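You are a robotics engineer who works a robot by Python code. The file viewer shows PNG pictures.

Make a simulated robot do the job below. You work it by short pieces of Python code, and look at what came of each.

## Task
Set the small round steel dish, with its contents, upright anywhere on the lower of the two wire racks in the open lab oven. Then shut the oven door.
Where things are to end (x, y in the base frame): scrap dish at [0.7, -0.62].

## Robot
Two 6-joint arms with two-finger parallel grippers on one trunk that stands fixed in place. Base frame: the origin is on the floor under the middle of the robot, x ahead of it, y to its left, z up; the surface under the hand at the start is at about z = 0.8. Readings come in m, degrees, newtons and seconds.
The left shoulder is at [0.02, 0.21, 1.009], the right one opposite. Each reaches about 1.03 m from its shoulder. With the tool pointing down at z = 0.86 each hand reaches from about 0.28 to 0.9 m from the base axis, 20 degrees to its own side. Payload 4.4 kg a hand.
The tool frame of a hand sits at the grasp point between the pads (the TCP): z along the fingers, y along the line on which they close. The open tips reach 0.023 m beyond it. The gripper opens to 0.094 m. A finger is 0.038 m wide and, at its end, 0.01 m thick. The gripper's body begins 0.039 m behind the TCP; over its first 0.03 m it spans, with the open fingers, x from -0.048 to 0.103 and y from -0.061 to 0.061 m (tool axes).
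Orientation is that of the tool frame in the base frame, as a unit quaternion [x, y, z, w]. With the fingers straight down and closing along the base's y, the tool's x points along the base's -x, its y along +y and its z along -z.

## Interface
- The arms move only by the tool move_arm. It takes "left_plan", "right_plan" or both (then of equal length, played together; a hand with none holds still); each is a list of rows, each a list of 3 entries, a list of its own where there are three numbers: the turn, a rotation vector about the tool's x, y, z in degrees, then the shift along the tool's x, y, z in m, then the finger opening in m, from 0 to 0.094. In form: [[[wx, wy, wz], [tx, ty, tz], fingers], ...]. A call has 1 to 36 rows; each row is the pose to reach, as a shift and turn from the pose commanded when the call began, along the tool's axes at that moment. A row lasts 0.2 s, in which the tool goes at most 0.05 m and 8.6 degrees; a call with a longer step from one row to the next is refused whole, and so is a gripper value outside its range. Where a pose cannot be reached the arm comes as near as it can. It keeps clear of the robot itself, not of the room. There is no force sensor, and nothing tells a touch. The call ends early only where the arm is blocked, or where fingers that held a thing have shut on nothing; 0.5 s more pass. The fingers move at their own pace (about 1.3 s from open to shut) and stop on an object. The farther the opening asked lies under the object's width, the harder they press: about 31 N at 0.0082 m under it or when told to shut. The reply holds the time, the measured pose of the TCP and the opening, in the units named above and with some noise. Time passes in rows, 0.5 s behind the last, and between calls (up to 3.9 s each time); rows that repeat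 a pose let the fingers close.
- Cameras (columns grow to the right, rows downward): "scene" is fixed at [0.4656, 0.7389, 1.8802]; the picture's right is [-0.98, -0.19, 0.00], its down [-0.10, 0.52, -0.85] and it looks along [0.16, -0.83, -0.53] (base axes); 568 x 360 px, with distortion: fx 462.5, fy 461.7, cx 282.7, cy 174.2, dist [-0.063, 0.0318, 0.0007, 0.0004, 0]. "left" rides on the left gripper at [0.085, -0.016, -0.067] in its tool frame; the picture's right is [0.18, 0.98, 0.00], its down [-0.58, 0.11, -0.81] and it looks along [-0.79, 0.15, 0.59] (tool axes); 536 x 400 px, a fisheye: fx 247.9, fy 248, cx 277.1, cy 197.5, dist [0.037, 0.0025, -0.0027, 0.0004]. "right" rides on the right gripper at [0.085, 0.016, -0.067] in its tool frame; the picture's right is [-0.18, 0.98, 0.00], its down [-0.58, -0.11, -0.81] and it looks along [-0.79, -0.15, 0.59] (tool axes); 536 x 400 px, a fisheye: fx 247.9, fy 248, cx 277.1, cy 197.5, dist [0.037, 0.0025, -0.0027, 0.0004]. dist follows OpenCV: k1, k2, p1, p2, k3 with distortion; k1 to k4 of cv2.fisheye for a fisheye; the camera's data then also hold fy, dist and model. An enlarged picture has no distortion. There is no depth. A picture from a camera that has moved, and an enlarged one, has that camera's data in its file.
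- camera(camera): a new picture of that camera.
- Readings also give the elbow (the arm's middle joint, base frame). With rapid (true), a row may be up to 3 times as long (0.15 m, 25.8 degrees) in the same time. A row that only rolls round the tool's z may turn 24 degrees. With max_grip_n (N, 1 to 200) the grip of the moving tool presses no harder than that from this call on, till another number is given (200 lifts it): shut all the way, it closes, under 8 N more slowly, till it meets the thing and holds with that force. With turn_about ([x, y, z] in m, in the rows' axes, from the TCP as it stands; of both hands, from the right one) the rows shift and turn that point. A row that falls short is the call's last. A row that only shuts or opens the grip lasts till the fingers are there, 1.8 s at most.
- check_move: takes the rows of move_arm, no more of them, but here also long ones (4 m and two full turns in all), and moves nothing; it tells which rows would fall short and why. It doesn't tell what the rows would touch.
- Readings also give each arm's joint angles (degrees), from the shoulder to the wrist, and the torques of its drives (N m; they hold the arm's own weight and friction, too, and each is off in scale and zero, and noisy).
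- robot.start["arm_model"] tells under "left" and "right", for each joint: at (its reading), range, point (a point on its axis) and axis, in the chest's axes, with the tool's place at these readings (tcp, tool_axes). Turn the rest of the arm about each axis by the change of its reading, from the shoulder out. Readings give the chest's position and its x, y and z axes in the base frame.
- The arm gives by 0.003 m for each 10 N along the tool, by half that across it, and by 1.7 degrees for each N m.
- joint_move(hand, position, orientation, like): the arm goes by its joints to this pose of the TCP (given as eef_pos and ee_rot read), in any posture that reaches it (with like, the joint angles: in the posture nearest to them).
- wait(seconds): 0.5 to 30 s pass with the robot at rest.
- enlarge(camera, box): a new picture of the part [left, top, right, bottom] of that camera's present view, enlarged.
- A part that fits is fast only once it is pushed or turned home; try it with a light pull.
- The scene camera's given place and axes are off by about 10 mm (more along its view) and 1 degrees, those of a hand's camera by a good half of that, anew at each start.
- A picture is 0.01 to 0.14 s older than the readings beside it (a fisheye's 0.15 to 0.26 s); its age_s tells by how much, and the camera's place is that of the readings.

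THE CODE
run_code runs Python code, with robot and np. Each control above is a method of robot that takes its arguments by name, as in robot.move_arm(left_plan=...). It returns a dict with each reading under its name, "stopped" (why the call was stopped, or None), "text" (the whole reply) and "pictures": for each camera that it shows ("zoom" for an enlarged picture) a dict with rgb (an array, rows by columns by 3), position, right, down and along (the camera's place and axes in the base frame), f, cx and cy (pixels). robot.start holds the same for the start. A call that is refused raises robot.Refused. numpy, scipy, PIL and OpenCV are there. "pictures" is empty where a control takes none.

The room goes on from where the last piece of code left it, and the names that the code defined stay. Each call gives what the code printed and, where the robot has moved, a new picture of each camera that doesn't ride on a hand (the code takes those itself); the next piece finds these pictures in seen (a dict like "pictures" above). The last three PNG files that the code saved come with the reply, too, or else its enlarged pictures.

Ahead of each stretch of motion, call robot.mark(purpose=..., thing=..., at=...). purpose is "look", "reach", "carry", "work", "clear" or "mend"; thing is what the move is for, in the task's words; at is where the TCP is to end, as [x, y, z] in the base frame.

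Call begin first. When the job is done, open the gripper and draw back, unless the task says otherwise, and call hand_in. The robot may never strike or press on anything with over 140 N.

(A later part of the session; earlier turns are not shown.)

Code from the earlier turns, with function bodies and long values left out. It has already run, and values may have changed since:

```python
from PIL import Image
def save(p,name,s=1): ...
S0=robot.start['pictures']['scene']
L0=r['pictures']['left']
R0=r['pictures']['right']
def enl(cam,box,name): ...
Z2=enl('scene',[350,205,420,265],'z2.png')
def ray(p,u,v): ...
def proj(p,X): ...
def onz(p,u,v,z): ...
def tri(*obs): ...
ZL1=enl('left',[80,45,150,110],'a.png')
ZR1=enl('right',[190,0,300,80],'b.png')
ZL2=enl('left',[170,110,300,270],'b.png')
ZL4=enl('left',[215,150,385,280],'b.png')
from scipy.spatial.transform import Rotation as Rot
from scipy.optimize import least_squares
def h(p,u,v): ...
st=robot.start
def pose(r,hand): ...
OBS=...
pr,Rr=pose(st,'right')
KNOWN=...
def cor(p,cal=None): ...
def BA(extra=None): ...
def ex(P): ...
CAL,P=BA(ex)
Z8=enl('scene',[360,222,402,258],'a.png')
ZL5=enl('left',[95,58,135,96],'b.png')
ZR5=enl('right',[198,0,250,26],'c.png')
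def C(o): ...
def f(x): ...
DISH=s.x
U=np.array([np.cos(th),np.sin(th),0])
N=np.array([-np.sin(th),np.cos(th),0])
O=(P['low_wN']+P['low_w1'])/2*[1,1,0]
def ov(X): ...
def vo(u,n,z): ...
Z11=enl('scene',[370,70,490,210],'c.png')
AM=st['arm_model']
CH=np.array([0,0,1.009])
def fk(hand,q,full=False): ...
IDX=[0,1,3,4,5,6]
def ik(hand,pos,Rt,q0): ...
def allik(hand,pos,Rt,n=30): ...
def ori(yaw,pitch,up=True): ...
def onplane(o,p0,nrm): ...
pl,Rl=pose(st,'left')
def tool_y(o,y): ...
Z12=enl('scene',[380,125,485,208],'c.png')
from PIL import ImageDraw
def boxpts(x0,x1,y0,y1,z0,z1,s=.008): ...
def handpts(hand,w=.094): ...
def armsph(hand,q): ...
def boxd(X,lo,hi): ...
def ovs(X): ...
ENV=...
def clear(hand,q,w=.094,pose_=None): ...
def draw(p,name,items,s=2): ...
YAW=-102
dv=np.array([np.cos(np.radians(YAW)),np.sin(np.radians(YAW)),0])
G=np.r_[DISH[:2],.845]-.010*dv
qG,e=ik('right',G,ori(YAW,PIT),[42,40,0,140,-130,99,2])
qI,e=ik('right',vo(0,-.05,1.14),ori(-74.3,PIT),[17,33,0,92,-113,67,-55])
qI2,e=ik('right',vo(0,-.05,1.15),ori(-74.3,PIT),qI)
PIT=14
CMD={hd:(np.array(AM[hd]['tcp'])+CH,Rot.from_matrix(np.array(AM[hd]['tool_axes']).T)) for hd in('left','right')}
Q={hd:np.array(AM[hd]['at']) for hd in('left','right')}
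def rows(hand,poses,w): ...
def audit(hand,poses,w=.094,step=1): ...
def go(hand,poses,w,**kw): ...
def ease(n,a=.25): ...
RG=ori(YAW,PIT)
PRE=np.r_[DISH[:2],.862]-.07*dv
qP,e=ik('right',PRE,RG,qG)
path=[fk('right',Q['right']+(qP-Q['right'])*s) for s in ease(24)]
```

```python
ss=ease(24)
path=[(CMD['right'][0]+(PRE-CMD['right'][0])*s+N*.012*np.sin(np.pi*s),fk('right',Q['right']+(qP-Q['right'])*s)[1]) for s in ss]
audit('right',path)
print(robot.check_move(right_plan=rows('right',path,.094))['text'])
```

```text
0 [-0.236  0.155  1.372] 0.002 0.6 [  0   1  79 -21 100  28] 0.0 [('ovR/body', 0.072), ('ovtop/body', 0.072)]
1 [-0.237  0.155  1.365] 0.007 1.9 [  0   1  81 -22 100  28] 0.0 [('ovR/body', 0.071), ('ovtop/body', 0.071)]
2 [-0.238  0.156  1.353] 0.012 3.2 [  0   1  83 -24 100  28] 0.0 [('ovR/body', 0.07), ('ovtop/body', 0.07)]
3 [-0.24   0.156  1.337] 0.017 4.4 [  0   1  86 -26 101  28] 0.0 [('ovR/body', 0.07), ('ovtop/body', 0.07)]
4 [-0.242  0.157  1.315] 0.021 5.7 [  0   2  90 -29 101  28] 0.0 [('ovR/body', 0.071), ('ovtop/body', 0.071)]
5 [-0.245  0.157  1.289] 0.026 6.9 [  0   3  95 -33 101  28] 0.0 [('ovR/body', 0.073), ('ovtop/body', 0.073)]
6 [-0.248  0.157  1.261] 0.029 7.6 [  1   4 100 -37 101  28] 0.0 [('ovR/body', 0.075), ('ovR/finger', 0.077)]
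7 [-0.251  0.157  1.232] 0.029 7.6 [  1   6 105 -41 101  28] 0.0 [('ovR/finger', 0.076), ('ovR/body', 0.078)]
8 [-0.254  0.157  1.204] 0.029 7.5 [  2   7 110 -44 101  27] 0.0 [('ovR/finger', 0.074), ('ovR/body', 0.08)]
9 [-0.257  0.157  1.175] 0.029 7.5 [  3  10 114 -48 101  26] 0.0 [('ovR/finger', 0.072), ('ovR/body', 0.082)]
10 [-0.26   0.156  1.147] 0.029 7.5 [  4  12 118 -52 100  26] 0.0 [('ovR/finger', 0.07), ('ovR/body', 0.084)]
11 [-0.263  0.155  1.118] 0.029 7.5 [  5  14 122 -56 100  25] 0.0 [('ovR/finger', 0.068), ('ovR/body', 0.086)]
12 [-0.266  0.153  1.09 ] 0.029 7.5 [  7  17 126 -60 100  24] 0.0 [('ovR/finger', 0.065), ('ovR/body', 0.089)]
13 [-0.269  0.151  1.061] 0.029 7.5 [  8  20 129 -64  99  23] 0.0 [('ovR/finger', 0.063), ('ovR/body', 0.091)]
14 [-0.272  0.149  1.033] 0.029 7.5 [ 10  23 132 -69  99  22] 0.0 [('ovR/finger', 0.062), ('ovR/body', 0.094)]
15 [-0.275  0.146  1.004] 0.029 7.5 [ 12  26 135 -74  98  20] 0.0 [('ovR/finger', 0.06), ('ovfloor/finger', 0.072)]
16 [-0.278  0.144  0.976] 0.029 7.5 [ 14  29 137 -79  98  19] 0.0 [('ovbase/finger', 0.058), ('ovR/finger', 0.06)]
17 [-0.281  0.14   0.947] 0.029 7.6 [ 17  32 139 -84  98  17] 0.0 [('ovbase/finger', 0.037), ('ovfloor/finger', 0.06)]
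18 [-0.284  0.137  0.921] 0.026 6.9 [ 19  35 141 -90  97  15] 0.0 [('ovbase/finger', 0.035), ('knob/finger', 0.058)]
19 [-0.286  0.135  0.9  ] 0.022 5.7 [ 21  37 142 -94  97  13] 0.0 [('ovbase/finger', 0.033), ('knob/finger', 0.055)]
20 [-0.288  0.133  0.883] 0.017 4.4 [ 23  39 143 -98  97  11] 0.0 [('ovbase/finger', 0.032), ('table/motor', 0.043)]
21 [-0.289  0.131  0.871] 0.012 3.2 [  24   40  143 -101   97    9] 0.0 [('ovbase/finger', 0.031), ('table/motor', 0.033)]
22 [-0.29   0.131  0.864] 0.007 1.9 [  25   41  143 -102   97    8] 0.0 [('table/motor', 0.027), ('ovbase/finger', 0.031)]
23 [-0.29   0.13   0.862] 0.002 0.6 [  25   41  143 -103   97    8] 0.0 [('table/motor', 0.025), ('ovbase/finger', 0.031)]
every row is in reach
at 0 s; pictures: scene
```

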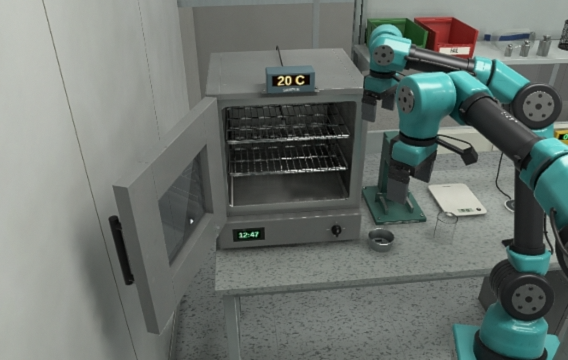

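```python
print('green btn',ov(tri(C(h(R0,277,141)),C(h(L0,89,258)))[0]))
print('hub',ov(tri(C(h(R0,172,195)),C(h(L0,20,270)))[0]))
for uu in(-.46,-.5,-.54): print(ov(onplane(h(R0,45,318),vo(uu,0,0),U)))
```

```text
green btn [-0.4057 -0.0685  1.0177]
hub [-0.5035 -0.1609  1.045 ]
[-0.46   -0.0583  1.2898]
[-0.5    -0.1186  1.2569]
[-0.54   -0.1789  1.224 ]
at 0 s; pictures: none, as the robot has not moved
```

```python
G=np.r_[DISH[:2],.843]-.010*dv
robot.mark(purpose='reach',thing='small round steel dish',at=G.tolist())
r1=go('right',path,.094)
def cam(c,name=None):
    r=robot.camera(camera=c);p=r['pictures'][c];p['cam']=c
    if name: save(p,name,2)
    return p
def zoom(c,box,name=None):
    p=robot.enlarge(camera=c,box=box)['pictures']['zoom'];p['cam']=c
    if name: save(p,name,2)
    return p
R1=cam('right','a.png')
```

```text
stopped None t 5.2 pos [ 0.3725 -0.515   0.8619] err [ 0.0008 -0.0005 -0.0001] rot err [-0.2073 -0.0687  0.0198] w 0.0939 
 q [  25.1   40.9    0.   143.1 -103.1   96.7    8.1] tau [-7.94, -27.26, 0.28, -0.76, -0.29, 1.06, -0.02] []
at 5 s; pictures: scene, a.png
```

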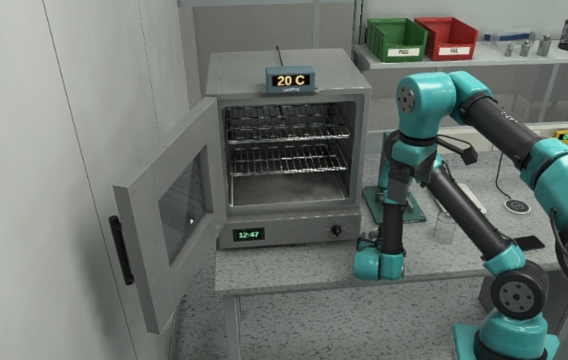

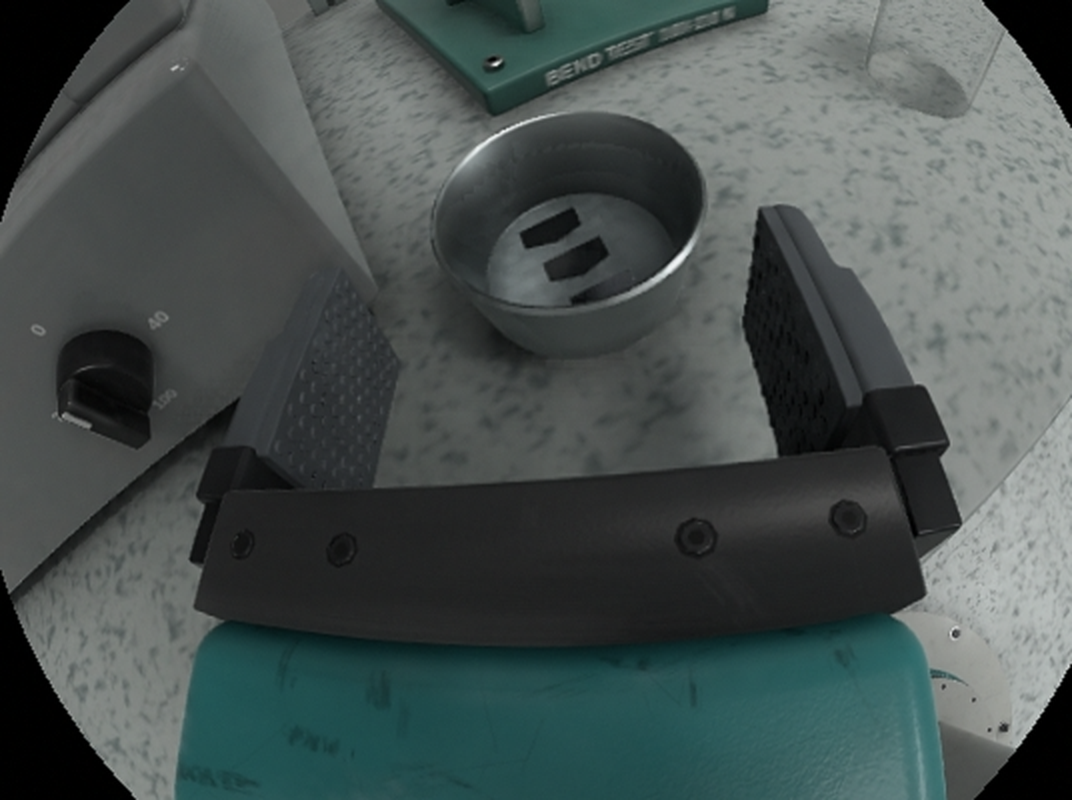

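```python
ZA=zoom('right',[205,25,365,185],'a.png')
ZB=zoom('right',[110,115,230,255],'b.png')
ZC=zoom('right',[345,90,465,235],'c.png')
for p,n in((ZB,'b.png'),(ZC,'c.png')):
    q=dict(p);q['rgb']=(255*(p['rgb']/255.)**.6).astype(np.uint8);save(q,n,2)
```

```text
at 5 s; pictures: a.png, b.png, c.png
```

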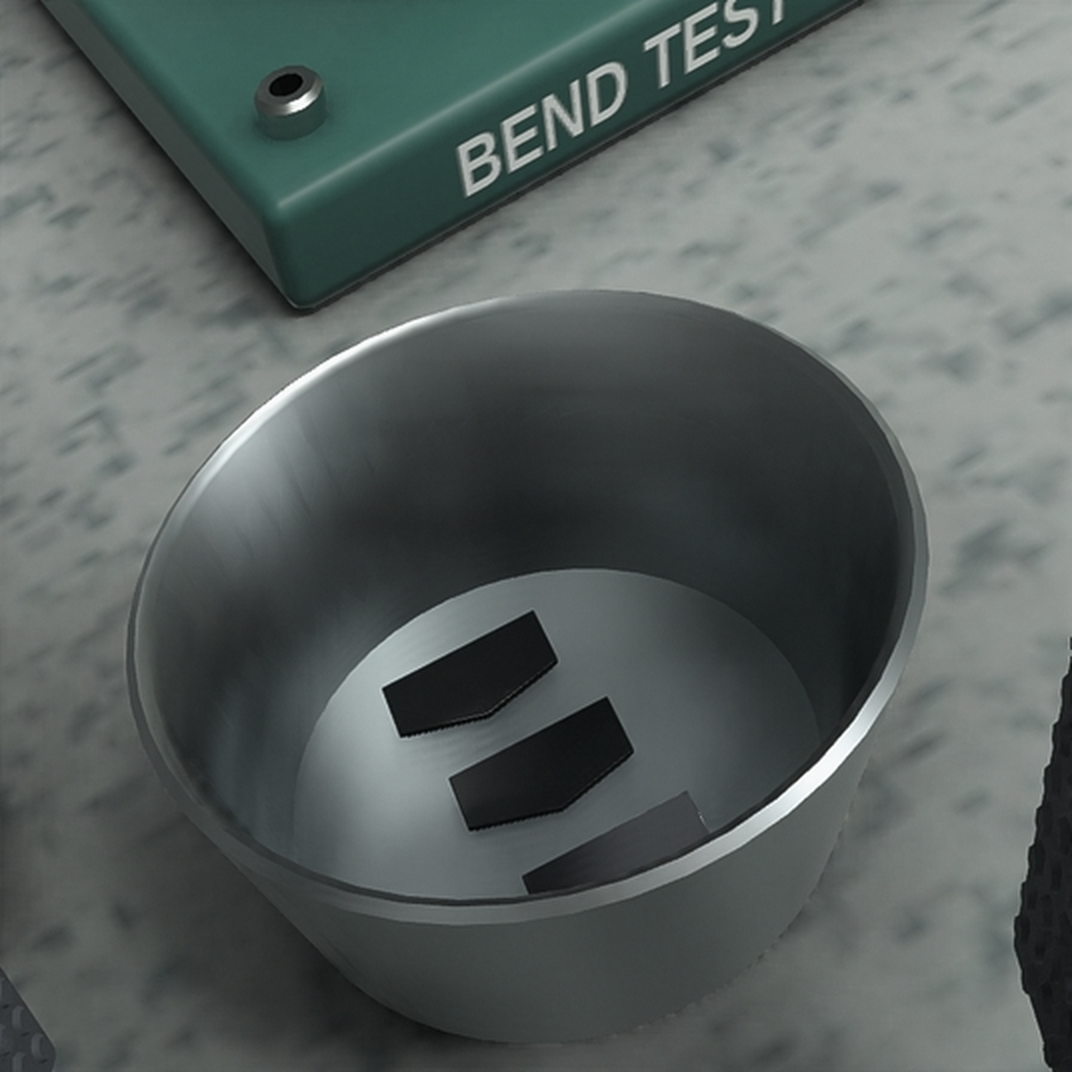

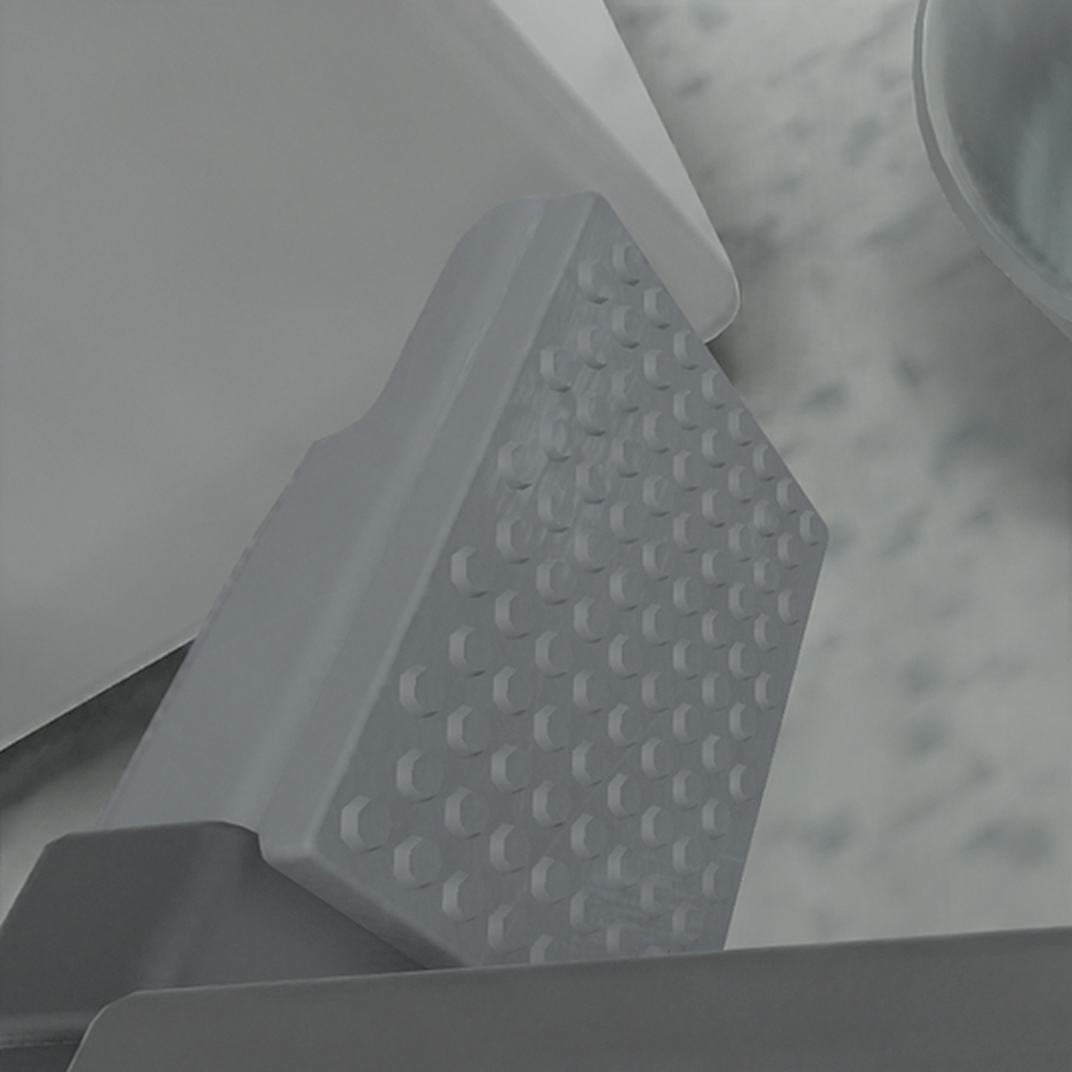

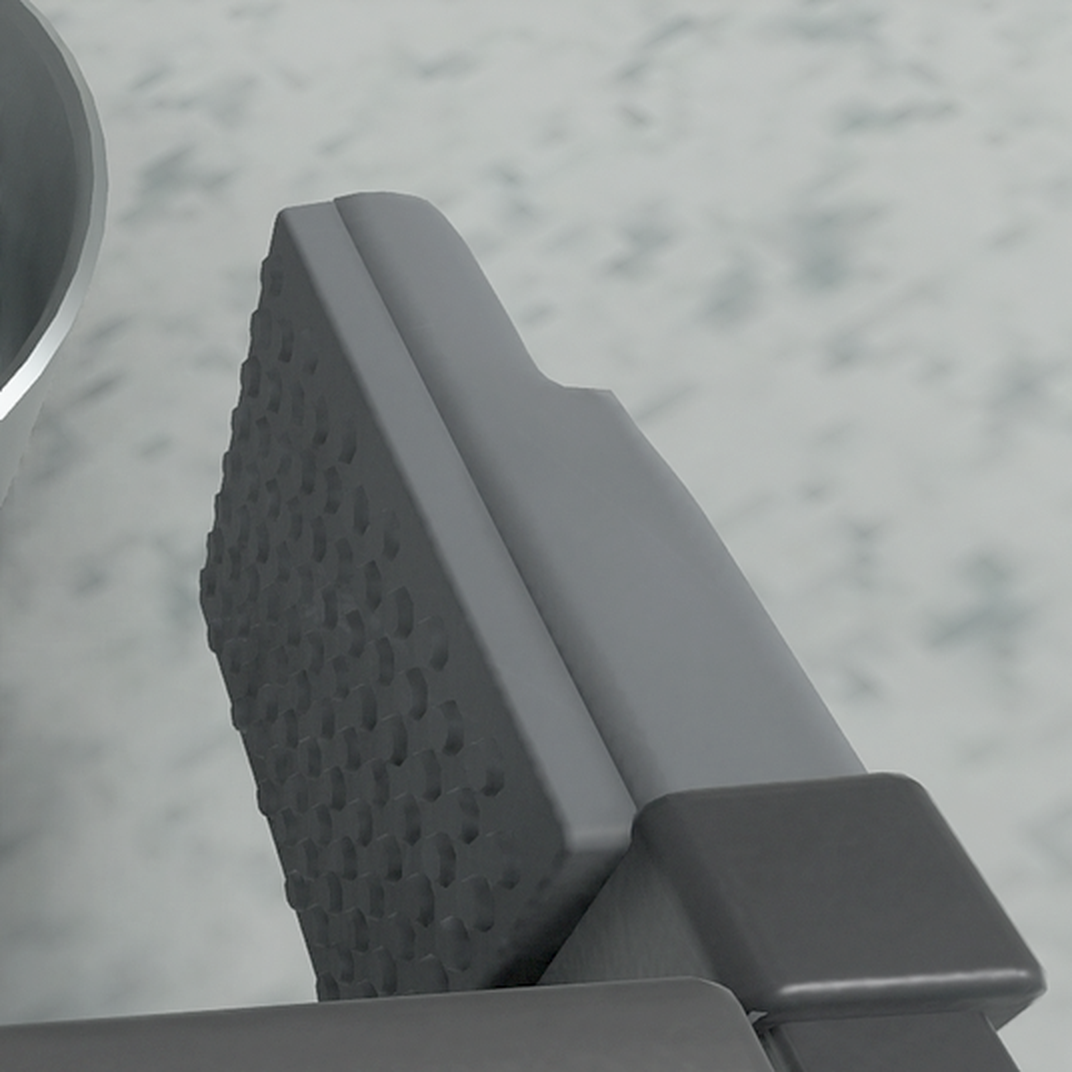

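```python
def toolframe_from_cam(p):
    pass
Mc0=np.stack([R0['right'],R0['down'],R0['along']],1)
for p in (R1,ZA,ZB,ZC): print(p['position'],p['along'],p['right'])
p1,Rr1=pose(r1,'right')
print(Rr1.inv().apply(R1['position']-p1),Rr1.inv().apply(R1['along']),Rr.inv().apply(R0['position']-pr),Rr.inv().apply(R0['along']))
OBS['screw1'].append(h(ZA,287,83));OBS['k0'].append(h(R1,38,330));OBS['k40'].append(h(R1,158,320))
SCR={'s1a':[h(Z8,447,347),h(ZL5,647,689),h(ZR5,601,603),h(ZA,382,690)],'s1b':[h(Z8,583,343),h(ZL5,496,565),h(ZR5,417,443),h(ZA,534,611)],
's2a':[h(ZL5,693,619),h(ZR5,660,424),h(ZA,449,779)],'s2b':[h(Z8,616,413),h(ZL5,540,491),h(ZR5,471,256),h(ZA,609,697)]}
OBS.update(SCR)
rim2=[h(Z8,*a) for a in [(315,262),(540,125),(836,312),(400,152),(750,186)]]+[h(ZL5,*a) for a in [(199,440),(710,897),(300,675)]]+[h(ZR5,*a) for a in [(125,200),(620,848),(938,430),(300,690)]]+[h(ZA,*a) for a in [(126,655),(590,289),(929,550),(450,922),(300,378),(800,345),(160,778),(880,722)]]
PADS=[(h(ZB,600,189),(1,-1,1)),(h(ZB,831,535),(-1,-1,1)),(h(ZB,314,853),(1,-1,0)),(h(ZC,277,207),(1,1,1)),(h(ZC,203,603),(-1,1,1)),(h(ZC,564,850),(1,1,0))]
KNOWN+= [(h(Z12,168,628),pl+Rl.apply([-.019,.057,.023])),(h(Z12,322,688),pl+Rl.apply([.019,.057,.023])),(h(Z12,526,499),pl+Rl.apply([.019,-.047,.023]))]
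PADL=[(h(ZL2,206,123),(1,-1,1)),(h(ZL2,266,478),(-1,-1,1)),(h(ZL4,1035,163),(1,1,1)),(h(ZL4,833,430),(-1,1,1))]
def BA2():
    names=list(OBS)
    x0=np.concatenate([CAL['scene'],CAL['left'],CAL['right'],[.019,.0473,.023,-.023],DISH]+[tri(*[C(o) for o in OBS[n]])[0] for n in names])
    def un(x): return {'scene':x[:6],'left':x[6:12],'right':x[12:18]},x[18:22],x[22:26],{n:x[26+3*i:29+3*i] for i,n in enumerate(names)}
    def res(x,v=False):
        cal,pad,D,P=un(x);r=[]
        r+=list(cal['scene']/[.007,.007,.012,.012,.012,.012])
        for c in('left','right'): r+=list(cal[c]/[.004,.004,.006,.007,.007,.007])
        r+=list((pad-[.019,.0473,.023,-.023])/[.0005,.0004,.0007,.002])
        for n in names:
            for p,u,w in OBS[n]: r+=list((proj(cor(p,cal),P[n])-[u,w])/max(.6,p['f']*.0006))
        for (p,u,w),X in KNOWN: r+=list((proj(cor(p,cal),X)-[u,w])/(p['f']*0.0015/np.linalg.norm(X-p['position'])))
        for PP,(pp,RR) in((PADS,(p1,Rr1)),(PADL,(pl,Rl))):
          for (p,u,w),(a,b,c) in PP:
            e=(proj(cor(p,cal),pp+RR.apply([a*pad[0],b*pad[1],pad[2] if c else pad[3]]))-[u,w]);r+=list(e/1.5)
            if v: print('pad',e)
        e=np.array([np.linalg.norm(onz(cor(p,cal),u,w,D[2])[:2]-D[:2])-D[3] for p,u,w in rim2]);r+=list(e/.0004)
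        if v: print('rim',e)
        r+=ex(P)
        return np.array(r)
    s=least_squares(res,x0,loss='soft_l1',x_scale=.001)
    res(s.x,True);cal,pad,D,P=un(s.x);print('cost',s.cost,'pad',pad,'dish',D, 'sd',np.sqrt(np.diag(np.linalg.inv(s.jac.T@s.jac)))[22:26])
    for c in cal: print(c,cal[c][:3],np.degrees(cal[c][3:]))
    for n in names: print(n,P[n],ov(P[n]),[float(np.round(np.linalg.norm(proj(cor(p,cal),P[n])-[u,v]),1)) for p,u,v in OBS[n]])
    return cal,D,P
CAL2,D2,P2=BA2()
print('dish in tool',Rr1.inv().apply(D2[:3]-p1))
```

```text
[ 0.3656 -0.4676  0.9612] [ 0.0671 -0.4091 -0.91  ] [-0.9522  0.246  -0.1808]
[ 0.3656 -0.4676  0.9612] [ 0.0671 -0.4091 -0.91  ] [-0.9522  0.246  -0.1808]
[ 0.3656 -0.4676  0.9612] [ 0.0671 -0.4091 -0.91  ] [-0.9522  0.246  -0.1808]
[ 0.3656 -0.4676  0.9612] [ 0.0671 -0.4091 -0.91  ] [-0.9522  0.246  -0.1808]
[ 0.0857  0.0164 -0.0673] [-0.7918 -0.1488  0.5924] [ 0.0853  0.0159 -0.0672] [-0.7901 -0.1489  0.5944]
pad [1.1335 0.6443]
pad [ 0.9378 -0.9789]
pad [-1.3142 -0.1107]
pad [-0.0277  2.3625]
pad [-2.7691 -0.7838]
pad [ 0.8034 -0.8721]
pad [-0.0474  0.019 ]
pad [-0.3283  0.9439]
pad [ 0.3687 -0.5898]
pad [-0.2228 -0.0139]
rim [ 0.     -0.     -0.0001 -0.0004  0.0003 -0.0001  0.0001  0.0006 -0.0001
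 -0.001   0.0001  0.0005  0.0002  0.     -0.0001 -0.0002 -0.0001 -0.0004
  0.0001  0.0005]
cost 40.48234768683163 pad [ 0.0185  0.0472  0.0228 -0.0282] dish [ 0.3555 -0.5865  0.8374  0.0461] sd [0.0002 0.0007 0.0008 0.0002]
scene [-0.0075  0.0022  0.0068] [0.6776 0.5189 0.6144]
left [-0.0021 -0.0057 -0.0001] [-0.1273  0.2209 -0.0231]
right [0.0002 0.0027 0.0073] [-0.3118  0.0821 -0.7931]
screw1 [ 0.3625 -0.7166  0.8238] [-0.3541 -0.0619  0.8238] [1.8, 1.3, 0.5, 0.2]
screw2 [ 0.4199 -0.9272  0.8177] [-0.3557 -0.2801  0.8177] [0.5, 0.2, 0.3]
d_tr [ 0.7578 -0.4934  0.8987] [0.087  0.0461 0.8987] [0.6, 0.7, 2.9]
d_br [ 0.7583 -0.4947  0.8432] [0.0871 0.0447 0.8432] [0.4, 0.4, 0.4]
d_tl [ 0.8627 -0.465   0.8968] [0.1956 0.045  0.8968] [0.3, 0.2]
d_bl [ 0.8627 -0.4651  0.8428] [0.1956 0.0449 0.8428] [0.5, 0.3]
table [ 0.8764 -0.2756  0.7952] [0.26   0.2237 0.7952] [0.5, 0.1, 0.9]
door_bf [0.9172 0.0257 0.9322] [0.3808 0.5026 0.9322] [0.4, 0.6, 0.3]
win_bf [ 0.9101 -0.0744  1.0307] [0.3469 0.4083 1.0307] [0.1, 0.2, 0.5]
win_bh [ 0.888  -0.3656  1.0306] [0.2469 0.1339 1.0306] [0.3, 0.2]
door_bh [ 0.8813 -0.4639  0.9301] [0.2138 0.041  0.9301] [1.6, 0.3]
k0 [ 0.5167 -0.5615  0.8985] [-0.1636  0.0457  0.8985] [0.1, 0.0, 0.4, 0.4]
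k40 [ 0.4888 -0.5695  0.8697] [-0.1926  0.0456  0.8697] [0.1, 0.2, 0.2, 0.2]
k200 [ 0.5437 -0.5537  0.8696] [-0.1355  0.0459  0.8696] [0.7, 0.7, 0.4]
low_w1 [ 0.5156 -0.6116  1.0922] [-0.1782 -0.0022  1.0922] [1.2, 1.6, 0.4]
up_w1 [ 0.5142 -0.6098  1.2145] [-0.1791 -0.0001  1.2145] [4.5, 0.5, 0.1]
low_wN [ 0.8559 -0.5174  1.0918] [ 0.1749 -0.0036  1.0918] [0.3, 0.1]
s1a [ 0.3748 -0.6089  0.8019] [-0.313   0.0385  0.8019] [0.5, 0.2, 0.5, 0.3]
s1b [ 0.3503 -0.6139  0.8023] [-0.338   0.0404  0.8023] [0.7, 0.3, 0.3, 0.0]
s2a [ 0.3691 -0.5896  0.8021] [-0.3133  0.0586  0.8021] [0.2, 0.2, 0.1]
s2b [ 0.3445 -0.5948  0.8022] [-0.3384  0.0603  0.8022] [0.6, 0.6, 0.6, 0.6]
dish in tool [-0.0062  0.0019  0.0772]
at 5 s; pictures: none, as the robot has not moved
```

```python
CAL1,P1,D1=CAL,P,DISH
CAL=CAL2
def avgpose(hand,n=8):
    rs=[robot.camera(camera=hand) for _ in range(n)]
    if hand+'_eef_pos' not in rs[0]: print(rs[0].keys());return None
    ps=np.array([r[hand+'_eef_pos'] for r in rs]);print('sd',ps.std(0),'t',rs[0]['time'],rs[-1]['time'])
    return ps.mean(0),Rot.from_quat([r[hand+'_ee_rot'] for r in rs]).mean()
a=avgpose('right')
if a: print(a[0]-PRE,np.degrees((a[1]*RG.inv()).as_rotvec()))
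```

```text
dict_keys(['stopped', 'text', 'taken', 'pictures'])
at 5 s; pictures: none, as the robot has not moved
```

```python
T0=(np.array(AM['right']['tcp'])+CH,Rot.from_matrix(np.array(AM['right']['tool_axes']).T))
mR=T0[1].inv()*Rot.from_matrix(Mc0);mp=T0[1].inv().apply(R0['position']-T0[0]);print(mp)
def toolof(p):
    R_=Rot.from_matrix(np.stack([p['right'],p['down'],p['along']],1))*mR.inv();return p['position']-R_.apply([.085,.016,-.067]),R_
a=toolof(R1);print(a[0]-PRE,np.degrees((a[1]*RG.inv()).as_rotvec()),'dish in tool',a[1].inv().apply(D2[:3]-a[0]),RG.inv().apply(D2[:3]-PRE))
```

```text
[ 0.0854  0.0155 -0.0668]
[ 0.0006 -0.0002  0.0007] [-0.1851 -0.1335  0.0551] dish in tool [-0.0069  0.0017  0.0776] [-0.006   0.0009  0.0776]
at 5 s; pictures: none, as the robot has not moved
```

```python
from scipy.spatial.transform import Slerp
def line(hand,p,R_,n,a=.3):
    p0,R0_=CMD[hand];sl=Slerp([0,1],Rot.concatenate([R0_,R_]))
    return [(p0+(p-p0)*s,sl(min(s,1))) for s in ease(n,a)]
MID=np.r_[D2[:2],.843]-.041*dv
r2=go('right',line('right',MID,RG,5),.094)
R2=cam('right','a.png')
ZD=zoom('right',[175,50,395,245],'b.png')
a=toolof(R2);print(a[0]-MID,np.degrees((a[1]*RG.inv()).as_rotvec()))
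circ=lambda D,n=90:np.array([[D[0]+D[3]*np.cos(t),D[1]+D[3]*np.sin(t),D[2]] for t in np.linspace(0,2*np.pi,n)])
draw(ZD,'b.png',[(circ(D2),'red')])
```

```text
stopped None t 6.5 pos [ 0.365  -0.5464  0.8419] err [ 0.001   0.     -0.0011] rot err [-0.2073 -0.0687  0.0198] w 0.0939 
 q [  30.9   42.5    0.   141.3 -108.8   97.1    7.8] tau [-8.48, -28.19, 0.15, -0.45, -0.35, 1.17, 0.04] []
[ 0.0003 -0.     -0.0022] [-0.1343 -0.2069 -0.0968]
at 7 s; pictures: scene, a.png, b.png
```

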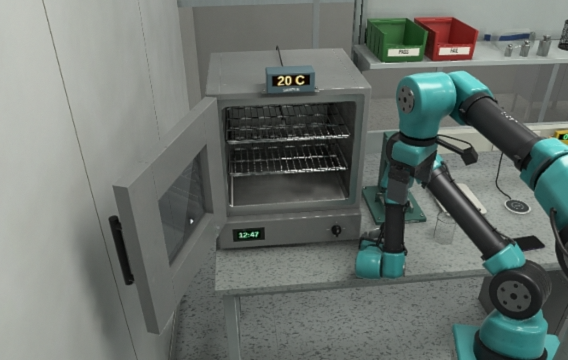

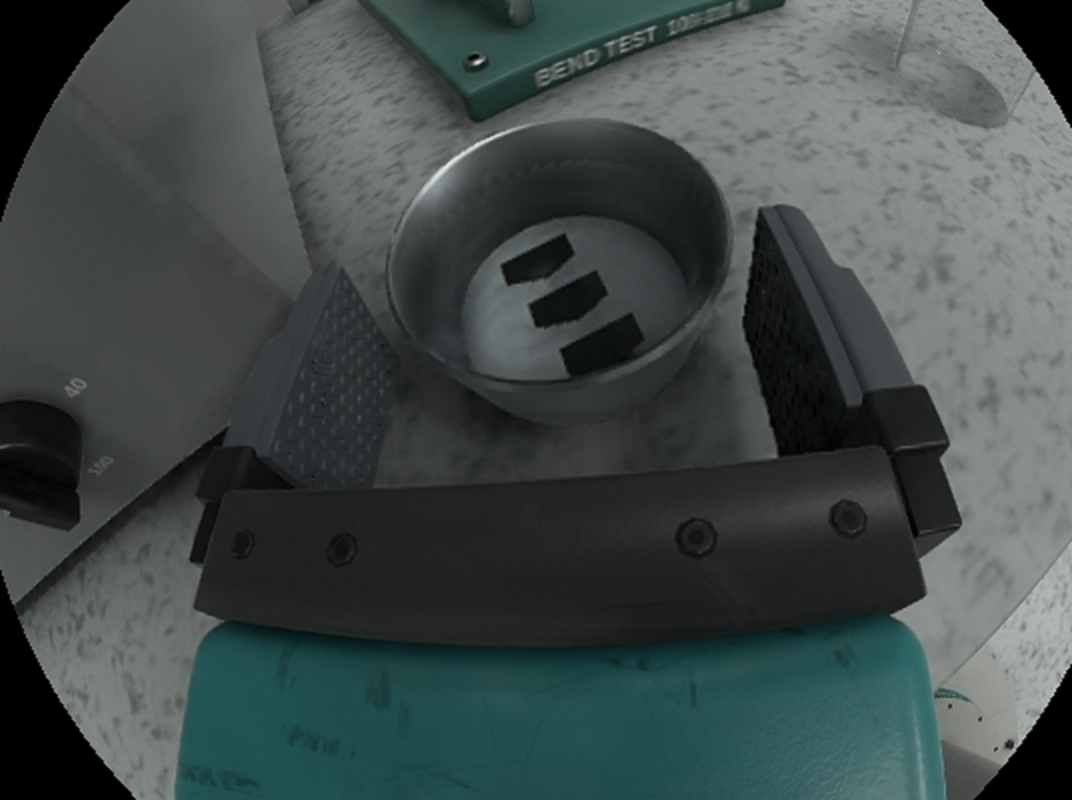

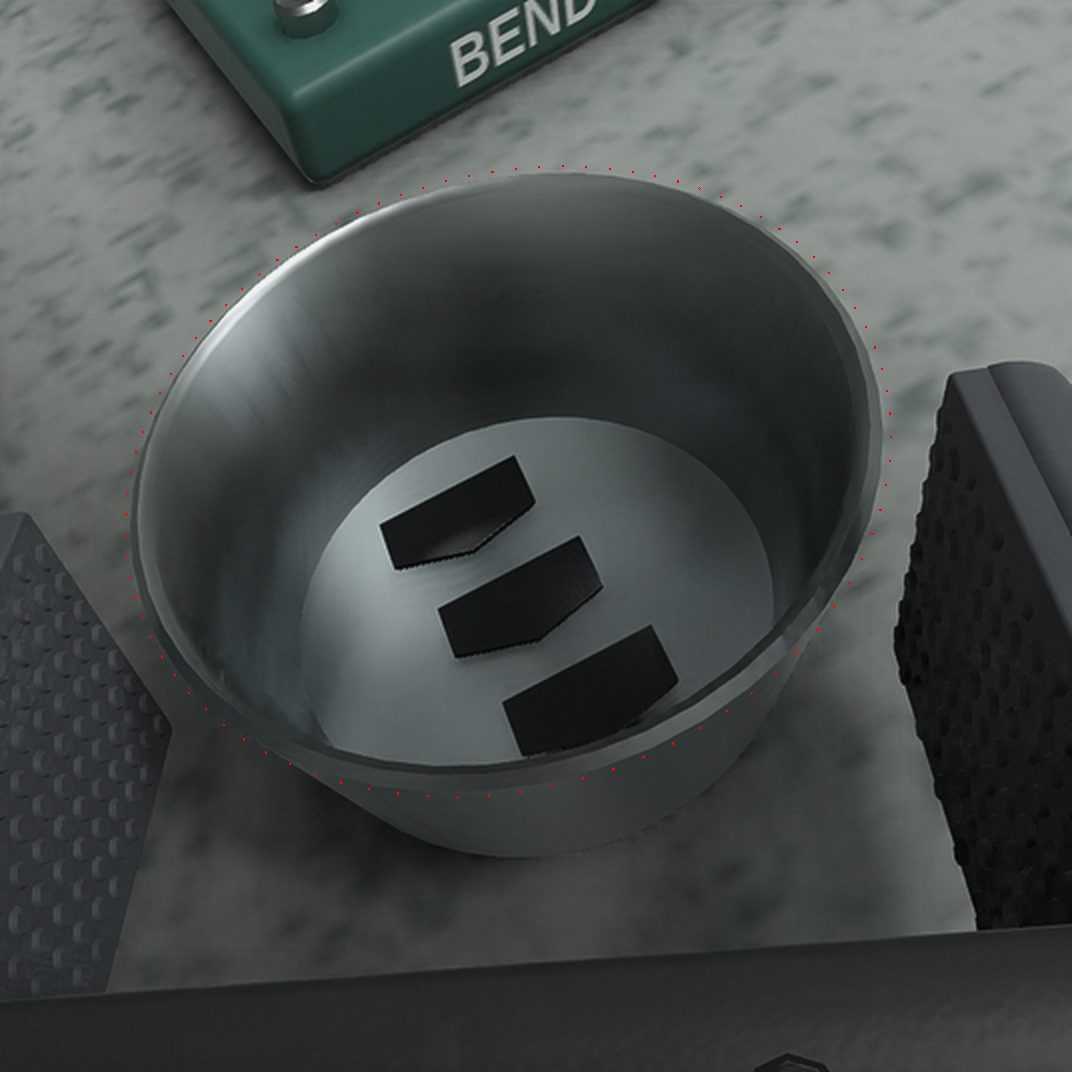

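```python
def intool(p,T=None):
    # picture with camera pose given in the frame where tool pose is T (default identity), calibrated on the pads
    q=dict(p);c=cor(R1);M=Rr1.inv().as_matrix()@np.stack([c['right'],c['down'],c['along']],1);pos=Rr1.inv().apply(c['position']-p1)
    if T is not None: M=T[1].as_matrix()@M;pos=T[1].apply(pos)+T[0]
    q['position']=pos;q['right'],q['down'],q['along']=M.T;return q
def fitrim(p,pts,T,r):
    q=intool(p,T)
    s=least_squares(lambda x:[np.linalg.norm(onz(*h(q,*a),x[2])[:2]-x[:2])-r for a in pts],T[0]+T[1].apply([0,0,.03]))
    return s.x,T[1].inv().apply(s.x-T[0]),np.abs(s.fun).max()
ptsD=[(132,520),(570,171),(884,430),(470,789),(300,247),(760,223),(170,665),(830,596),(660,743)]
ptsA=[(126,655),(590,289),(929,550),(450,922),(300,378),(800,345),(160,778),(880,722)]
for r in(.045,.046):
    print(r,fitrim(ZD,ptsD,(MID,RG),r));print(r,fitrim(ZA,ptsA,(PRE,RG),r))
```

```text
0.045 (array([ 0.3552, -0.5855,  0.841 ]), array([0.0078, 0.0005, 0.0394]), np.float64(0.0003928465842204659))
0.045 (array([ 0.3549, -0.5831,  0.8399]), array([-0.0043,  0.0022,  0.0738]), np.float64(0.00039105423042311294))
0.046 (array([ 0.3551, -0.5874,  0.839 ]), array([0.0062, 0.0002, 0.0417]), np.float64(0.00040157650955714025))
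0.046 (array([ 0.3546, -0.5856,  0.8374]), array([-0.0062,  0.0019,  0.0769]), np.float64(0.0003997443255816871))
at 7 s; pictures: none, as the robot has not moved
```

```python
G=MID+.031*dv+RG.apply([0,.0003,0])
r3=go('right',line('right',G,RG,6),.094)
R3=cam('right','a.png')
ZE=zoom('right',[150,80,410,260],'b.png')
```

```text
stopped None t 8.0 pos [ 0.3559 -0.5772  0.8411] err [-0.0013 -0.0005 -0.0019] rot err [-0.2207 -0.1957  0.119 ] w 0.0939 
 q [  35.4   41.3    0.   140.1 -113.6   96.4    5.5] tau [-7.29, -28.11, 0.11, -0.8, -0.32, 1.15, -0.03] []
at 8 s; pictures: scene, a.png, b.png
```

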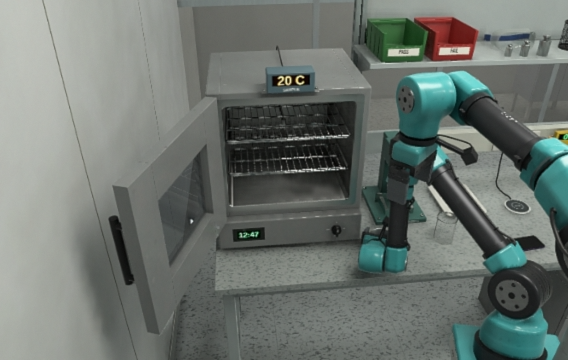

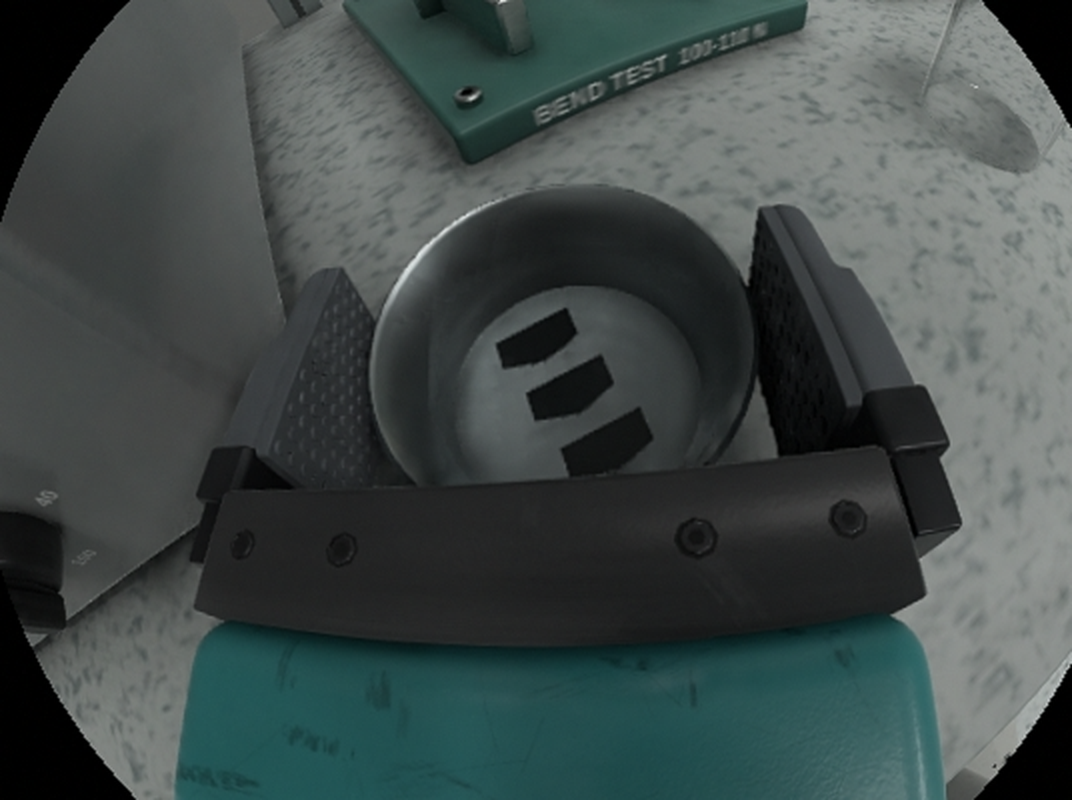

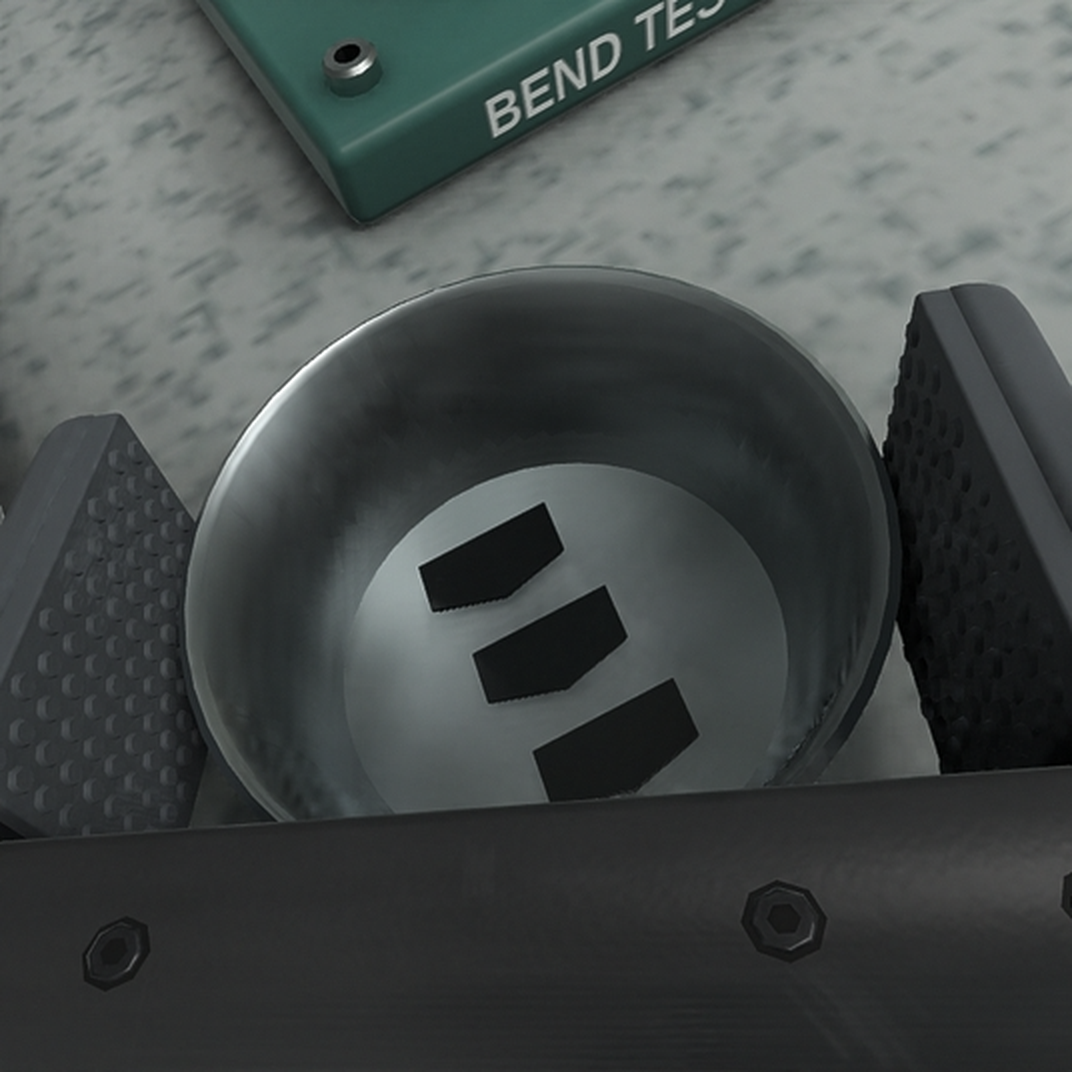

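```python
ptsE=[(184,610),(570,265),(902,560),(330,345),(800,347),(230,770),(860,720)]
for r in(.045,.046): print(r,fitrim(ZE,ptsE,(G,RG),r))
r4=go('right',[(G,RG)],.078,max_grip_n=28)
ZF=zoom('right',[150,80,410,260],'b.png')
```

```text
0.045 (array([ 0.355 , -0.5867,  0.8407]), array([0.0002, 0.0001, 0.0105]), np.float64(0.0003117290667802447))
0.046 (array([ 0.3551, -0.5879,  0.8386]), array([-0.0015, -0.0002,  0.0122]), np.float64(0.0003186563786195806))
stopped None t 8.5 pos [ 0.3559 -0.5772  0.841 ] err [-0.0013 -0.0005 -0.002 ] rot err [-0.2518 -0.0139  0.0767] w 0.0907 
 q [  35.4   41.3    0.   140.1 -113.6   96.4    5.5] tau [-7.51, -28.52, 0.04, -0.76, -0.32, 1.14, 0.03] []
at 9 s; pictures: scene, b.png
```

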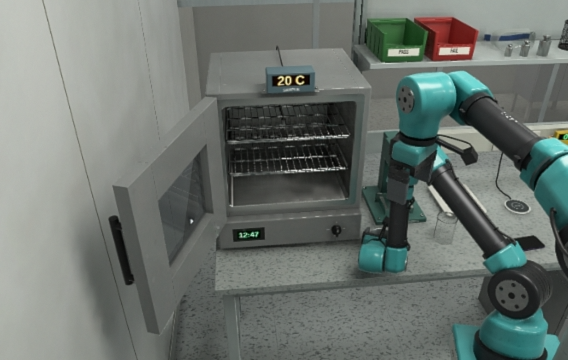

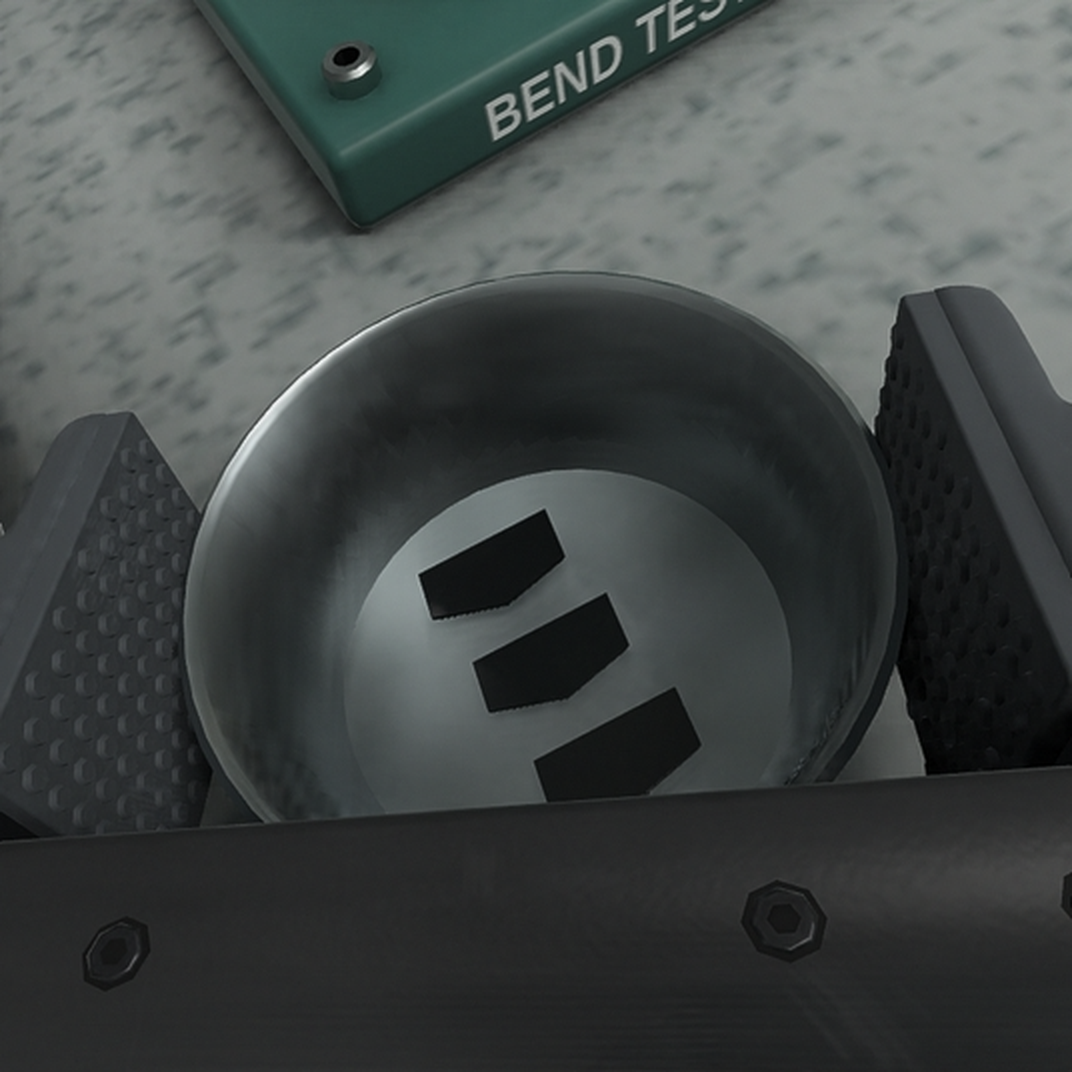

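```python
from scipy.interpolate import CubicSpline,PchipInterpolator
def spline(wps,n,a=.25):
    # wps: rows x,y,z,yaw,pitch
    W=np.array(wps,float);d=np.r_[0,np.cumsum(np.linalg.norm(np.diff(W[:,:3],axis=0),axis=1))];cs=PchipInterpolator(d/d[-1],W)
    return [(v[:3],ori(v[3],v[4])) for v in cs(ease(n,a))]
print(ov(G))
YO=-74.3
wps=[[*G,YAW,PIT],[*vo(-.317,.082,.88),YAW,PIT],[*vo(-.285,.115,.965),-101,PIT],[*vo(-.19,.135,1.075),-92,PIT],[*vo(-.07,.128,1.14),-80,PIT],[*vo(-.003,.085,1.15),YO,PIT]]
path=spline(wps,22)
audit('right',path)
def dishclear(T):
    c=T[0]+T[1].apply([-.001,0,.011]);pts=np.r_[circ([*c,.046]),circ([c[0],c[1],c[2]-.04,.043])]
    return min((round(float(boxd(ovs(pts),*b).min()),3),k) for k,b in ENV.items())
print([dishclear(T) for T in path])
print(robot.check_move(right_plan=rows('right',path,.078))['text'])
```

```text
[-0.3212  0.0743  0.843 ]
0 [-0.321  0.075  0.846] 0.003 0.0 [  35   41  140 -113   96    5] 0.0 [('table/motor', 0.009), ('ovbase/finger', 0.017)]
1 [-0.32   0.076  0.854] 0.008 0.0 [  35   40  141 -113   96    4] 0.0 [('table/motor', 0.017), ('ovbase/finger', 0.017)]
2 [-0.319  0.079  0.867] 0.014 0.0 [  34   38  141 -112   95    4] 0.0 [('ovbase/finger', 0.017), ('ovbase/body', 0.029)]
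3 [-0.316  0.084  0.885] 0.019 0.0 [  32   36  142 -110   95    2] 0.0 [('ovbase/finger', 0.017), ('ovfloor/finger', 0.028)]
4 [-0.31   0.092  0.908] 0.025 0.1 [  29   33  143 -108   94    0] 0.0 [('ovbase/finger', 0.015), ('ovfloor/finger', 0.026)]
5 [-0.299  0.103  0.935] 0.031 0.3 [  26   30  144 -105   94   -2] 0.0 [('ovbase/finger', 0.011), ('ovfloor/finger', 0.029)]
6 [-0.287  0.113  0.96 ] 0.030 0.5 [  22   28  144 -102   94   -5] 0.0 [('ovbase/finger', 0.023), ('ovR/finger', 0.038)]
7 [-0.274  0.121  0.985] 0.029 0.8 [  19   25  143 -100   94   -8] 0.0 [('ovbase/finger', 0.043), ('ovR/finger', 0.046)]
8 [-0.256  0.126  1.009] 0.031 1.5 [ 16  23 142 -99  94 -12] 0.0 [('ovR/finger', 0.053), ('ovfloor/finger', 0.063)]
9 [-0.236  0.13   1.033] 0.031 2.0 [ 13  22 140 -98  94 -16] 0.0 [('ovR/finger', 0.059), ('ovfloor/finger', 0.077)]
10 [-0.214  0.133  1.055] 0.031 2.3 [ 11  21 138 -98  93 -20] 0.0 [('ovR/finger', 0.07), ('low/finger', 0.084)]
11 [-0.192  0.135  1.074] 0.030 2.3 [  9  20 135 -99  93 -24] 0.0 [('ovR/finger', 0.083), ('low/finger', 0.087)]
12 [-0.168  0.136  1.091] 0.030 2.4 [  7  20 132 -99  92 -28] 0.0 [('low/finger', 0.09), ('ovR/finger', 0.098)]
13 [-0.142  0.136  1.109] 0.031 2.7 [   5   20  129 -100   91  -32] 0.0 [('ovR/finger', 0.096), ('low/finger', 0.096)]
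14 [-0.114  0.135  1.124] 0.032 2.8 [   4   21  125 -101   90  -35] 0.0 [('ovR/finger', 0.097), ('low/finger', 0.101)]
15 [-0.086  0.132  1.135] 0.030 2.7 [   3   22  121 -103   88  -39] 0.0 [('ovR/finger', 0.102), ('low/finger', 0.103)]
16 [-0.06   0.124  1.142] 0.028 2.4 [   3   24  117 -105   86  -41] 0.0 [('low/finger', 0.1), ('up/finger', 0.1)]
17 [-0.039  0.113  1.146] 0.024 1.8 [   4   25  114 -106   84  -44] 0.0 [('up/finger', 0.09), ('low/finger', 0.092)]
18 [-0.023  0.102  1.149] 0.020 1.3 [   5   26  111 -107   82  -46] 0.0 [('up/finger', 0.08), ('low/finger', 0.083)]
19 [-0.012  0.093  1.15 ] 0.015 0.9 [   5   27  109 -108   80  -47] 0.0 [('up/finger', 0.073), ('low/finger', 0.076)]
20 [-0.005  0.087  1.15 ] 0.009 0.5 [   6   28  107 -109   80  -48] 0.0 [('up/finger', 0.069), ('low/finger', 0.071)]
21 [-0.003  0.085  1.15 ] 0.003 0.2 [   6   28  107 -109   79  -48] 0.0 [('up/finger', 0.067), ('low/finger', 0.07)]
[(0.002, 'table'), (0.01, 'table'), (0.024, 'table'), (0.029, 'ovbase'), (0.027, 'ovbase'), (0.024, 'ovbase'), (0.026, 'ovbase'), (0.028, 'ovbase'), (0.044, 'ovbase'), (0.05, 'ovR'), (0.052, 'ovR'), (0.054, 'ovR'), (0.059, 'ovR'), (0.07, 'ovR'), (0.077, 'low'), (0.073, 'low'), (0.066, 'low'), (0.055, 'low'), (0.045, 'low'), (0.036, 'low'), (0.031, 'low'), (0.029, 'low')]
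every row is in reach
at 9 s; pictures: scene
```

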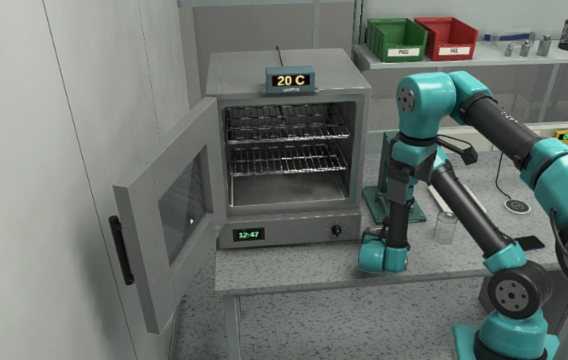

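```python
wps=[[*G,YAW,PIT],[*vo(-.32,.081,.89),YAW,PIT],[*vo(-.302,.108,.98),-101.5,PIT],[*vo(-.2,.135,1.085),-93,PIT],[*vo(-.07,.128,1.142),-80,PIT],[*vo(-.003,.085,1.148),YO,PIT]]
path=spline(wps,22)
q=Q['right'];mc=[];mq=[]
for T in path:
    q,e=ik('right',*T,q);mq.append(q[3]);mc.append([c for c in clear('right',q) if 'table' not in c[0]][0][1])
print(max(mq),min(mc))
ck=robot.check_move(right_plan=rows('right',path,.078))['text'];print(ck)
if max(mq)<146.3 and min(mc)>=.015 and 'every row' in ck:
    robot.mark(purpose='carry',thing='small round steel dish',at=vo(-.003,-.05,1.138).tolist())
    r5=go('right',path,.078)
    R5=cam('right','a.png');L5=cam('left','b.png');Z13=zoom('scene',[230,110,360,230],'c.png')
```

```text
144.72094135247355 0.016
every row is in reach
stopped None t 13.3 pos [ 0.6618 -0.4825  1.1471] err [ 0.0011 -0.0022 -0.0009] rot err [0.0313 0.0248 0.1702] w 0.0907 
 q [   5.9   28.2    0.   106.7 -109.1   79.1  -47.6] tau [-9.87, -29.22, 0.42, -9.16, -1.06, 0.78, 0.04] []
at 13 s; pictures: scene, a.png, b.png, c.png
```

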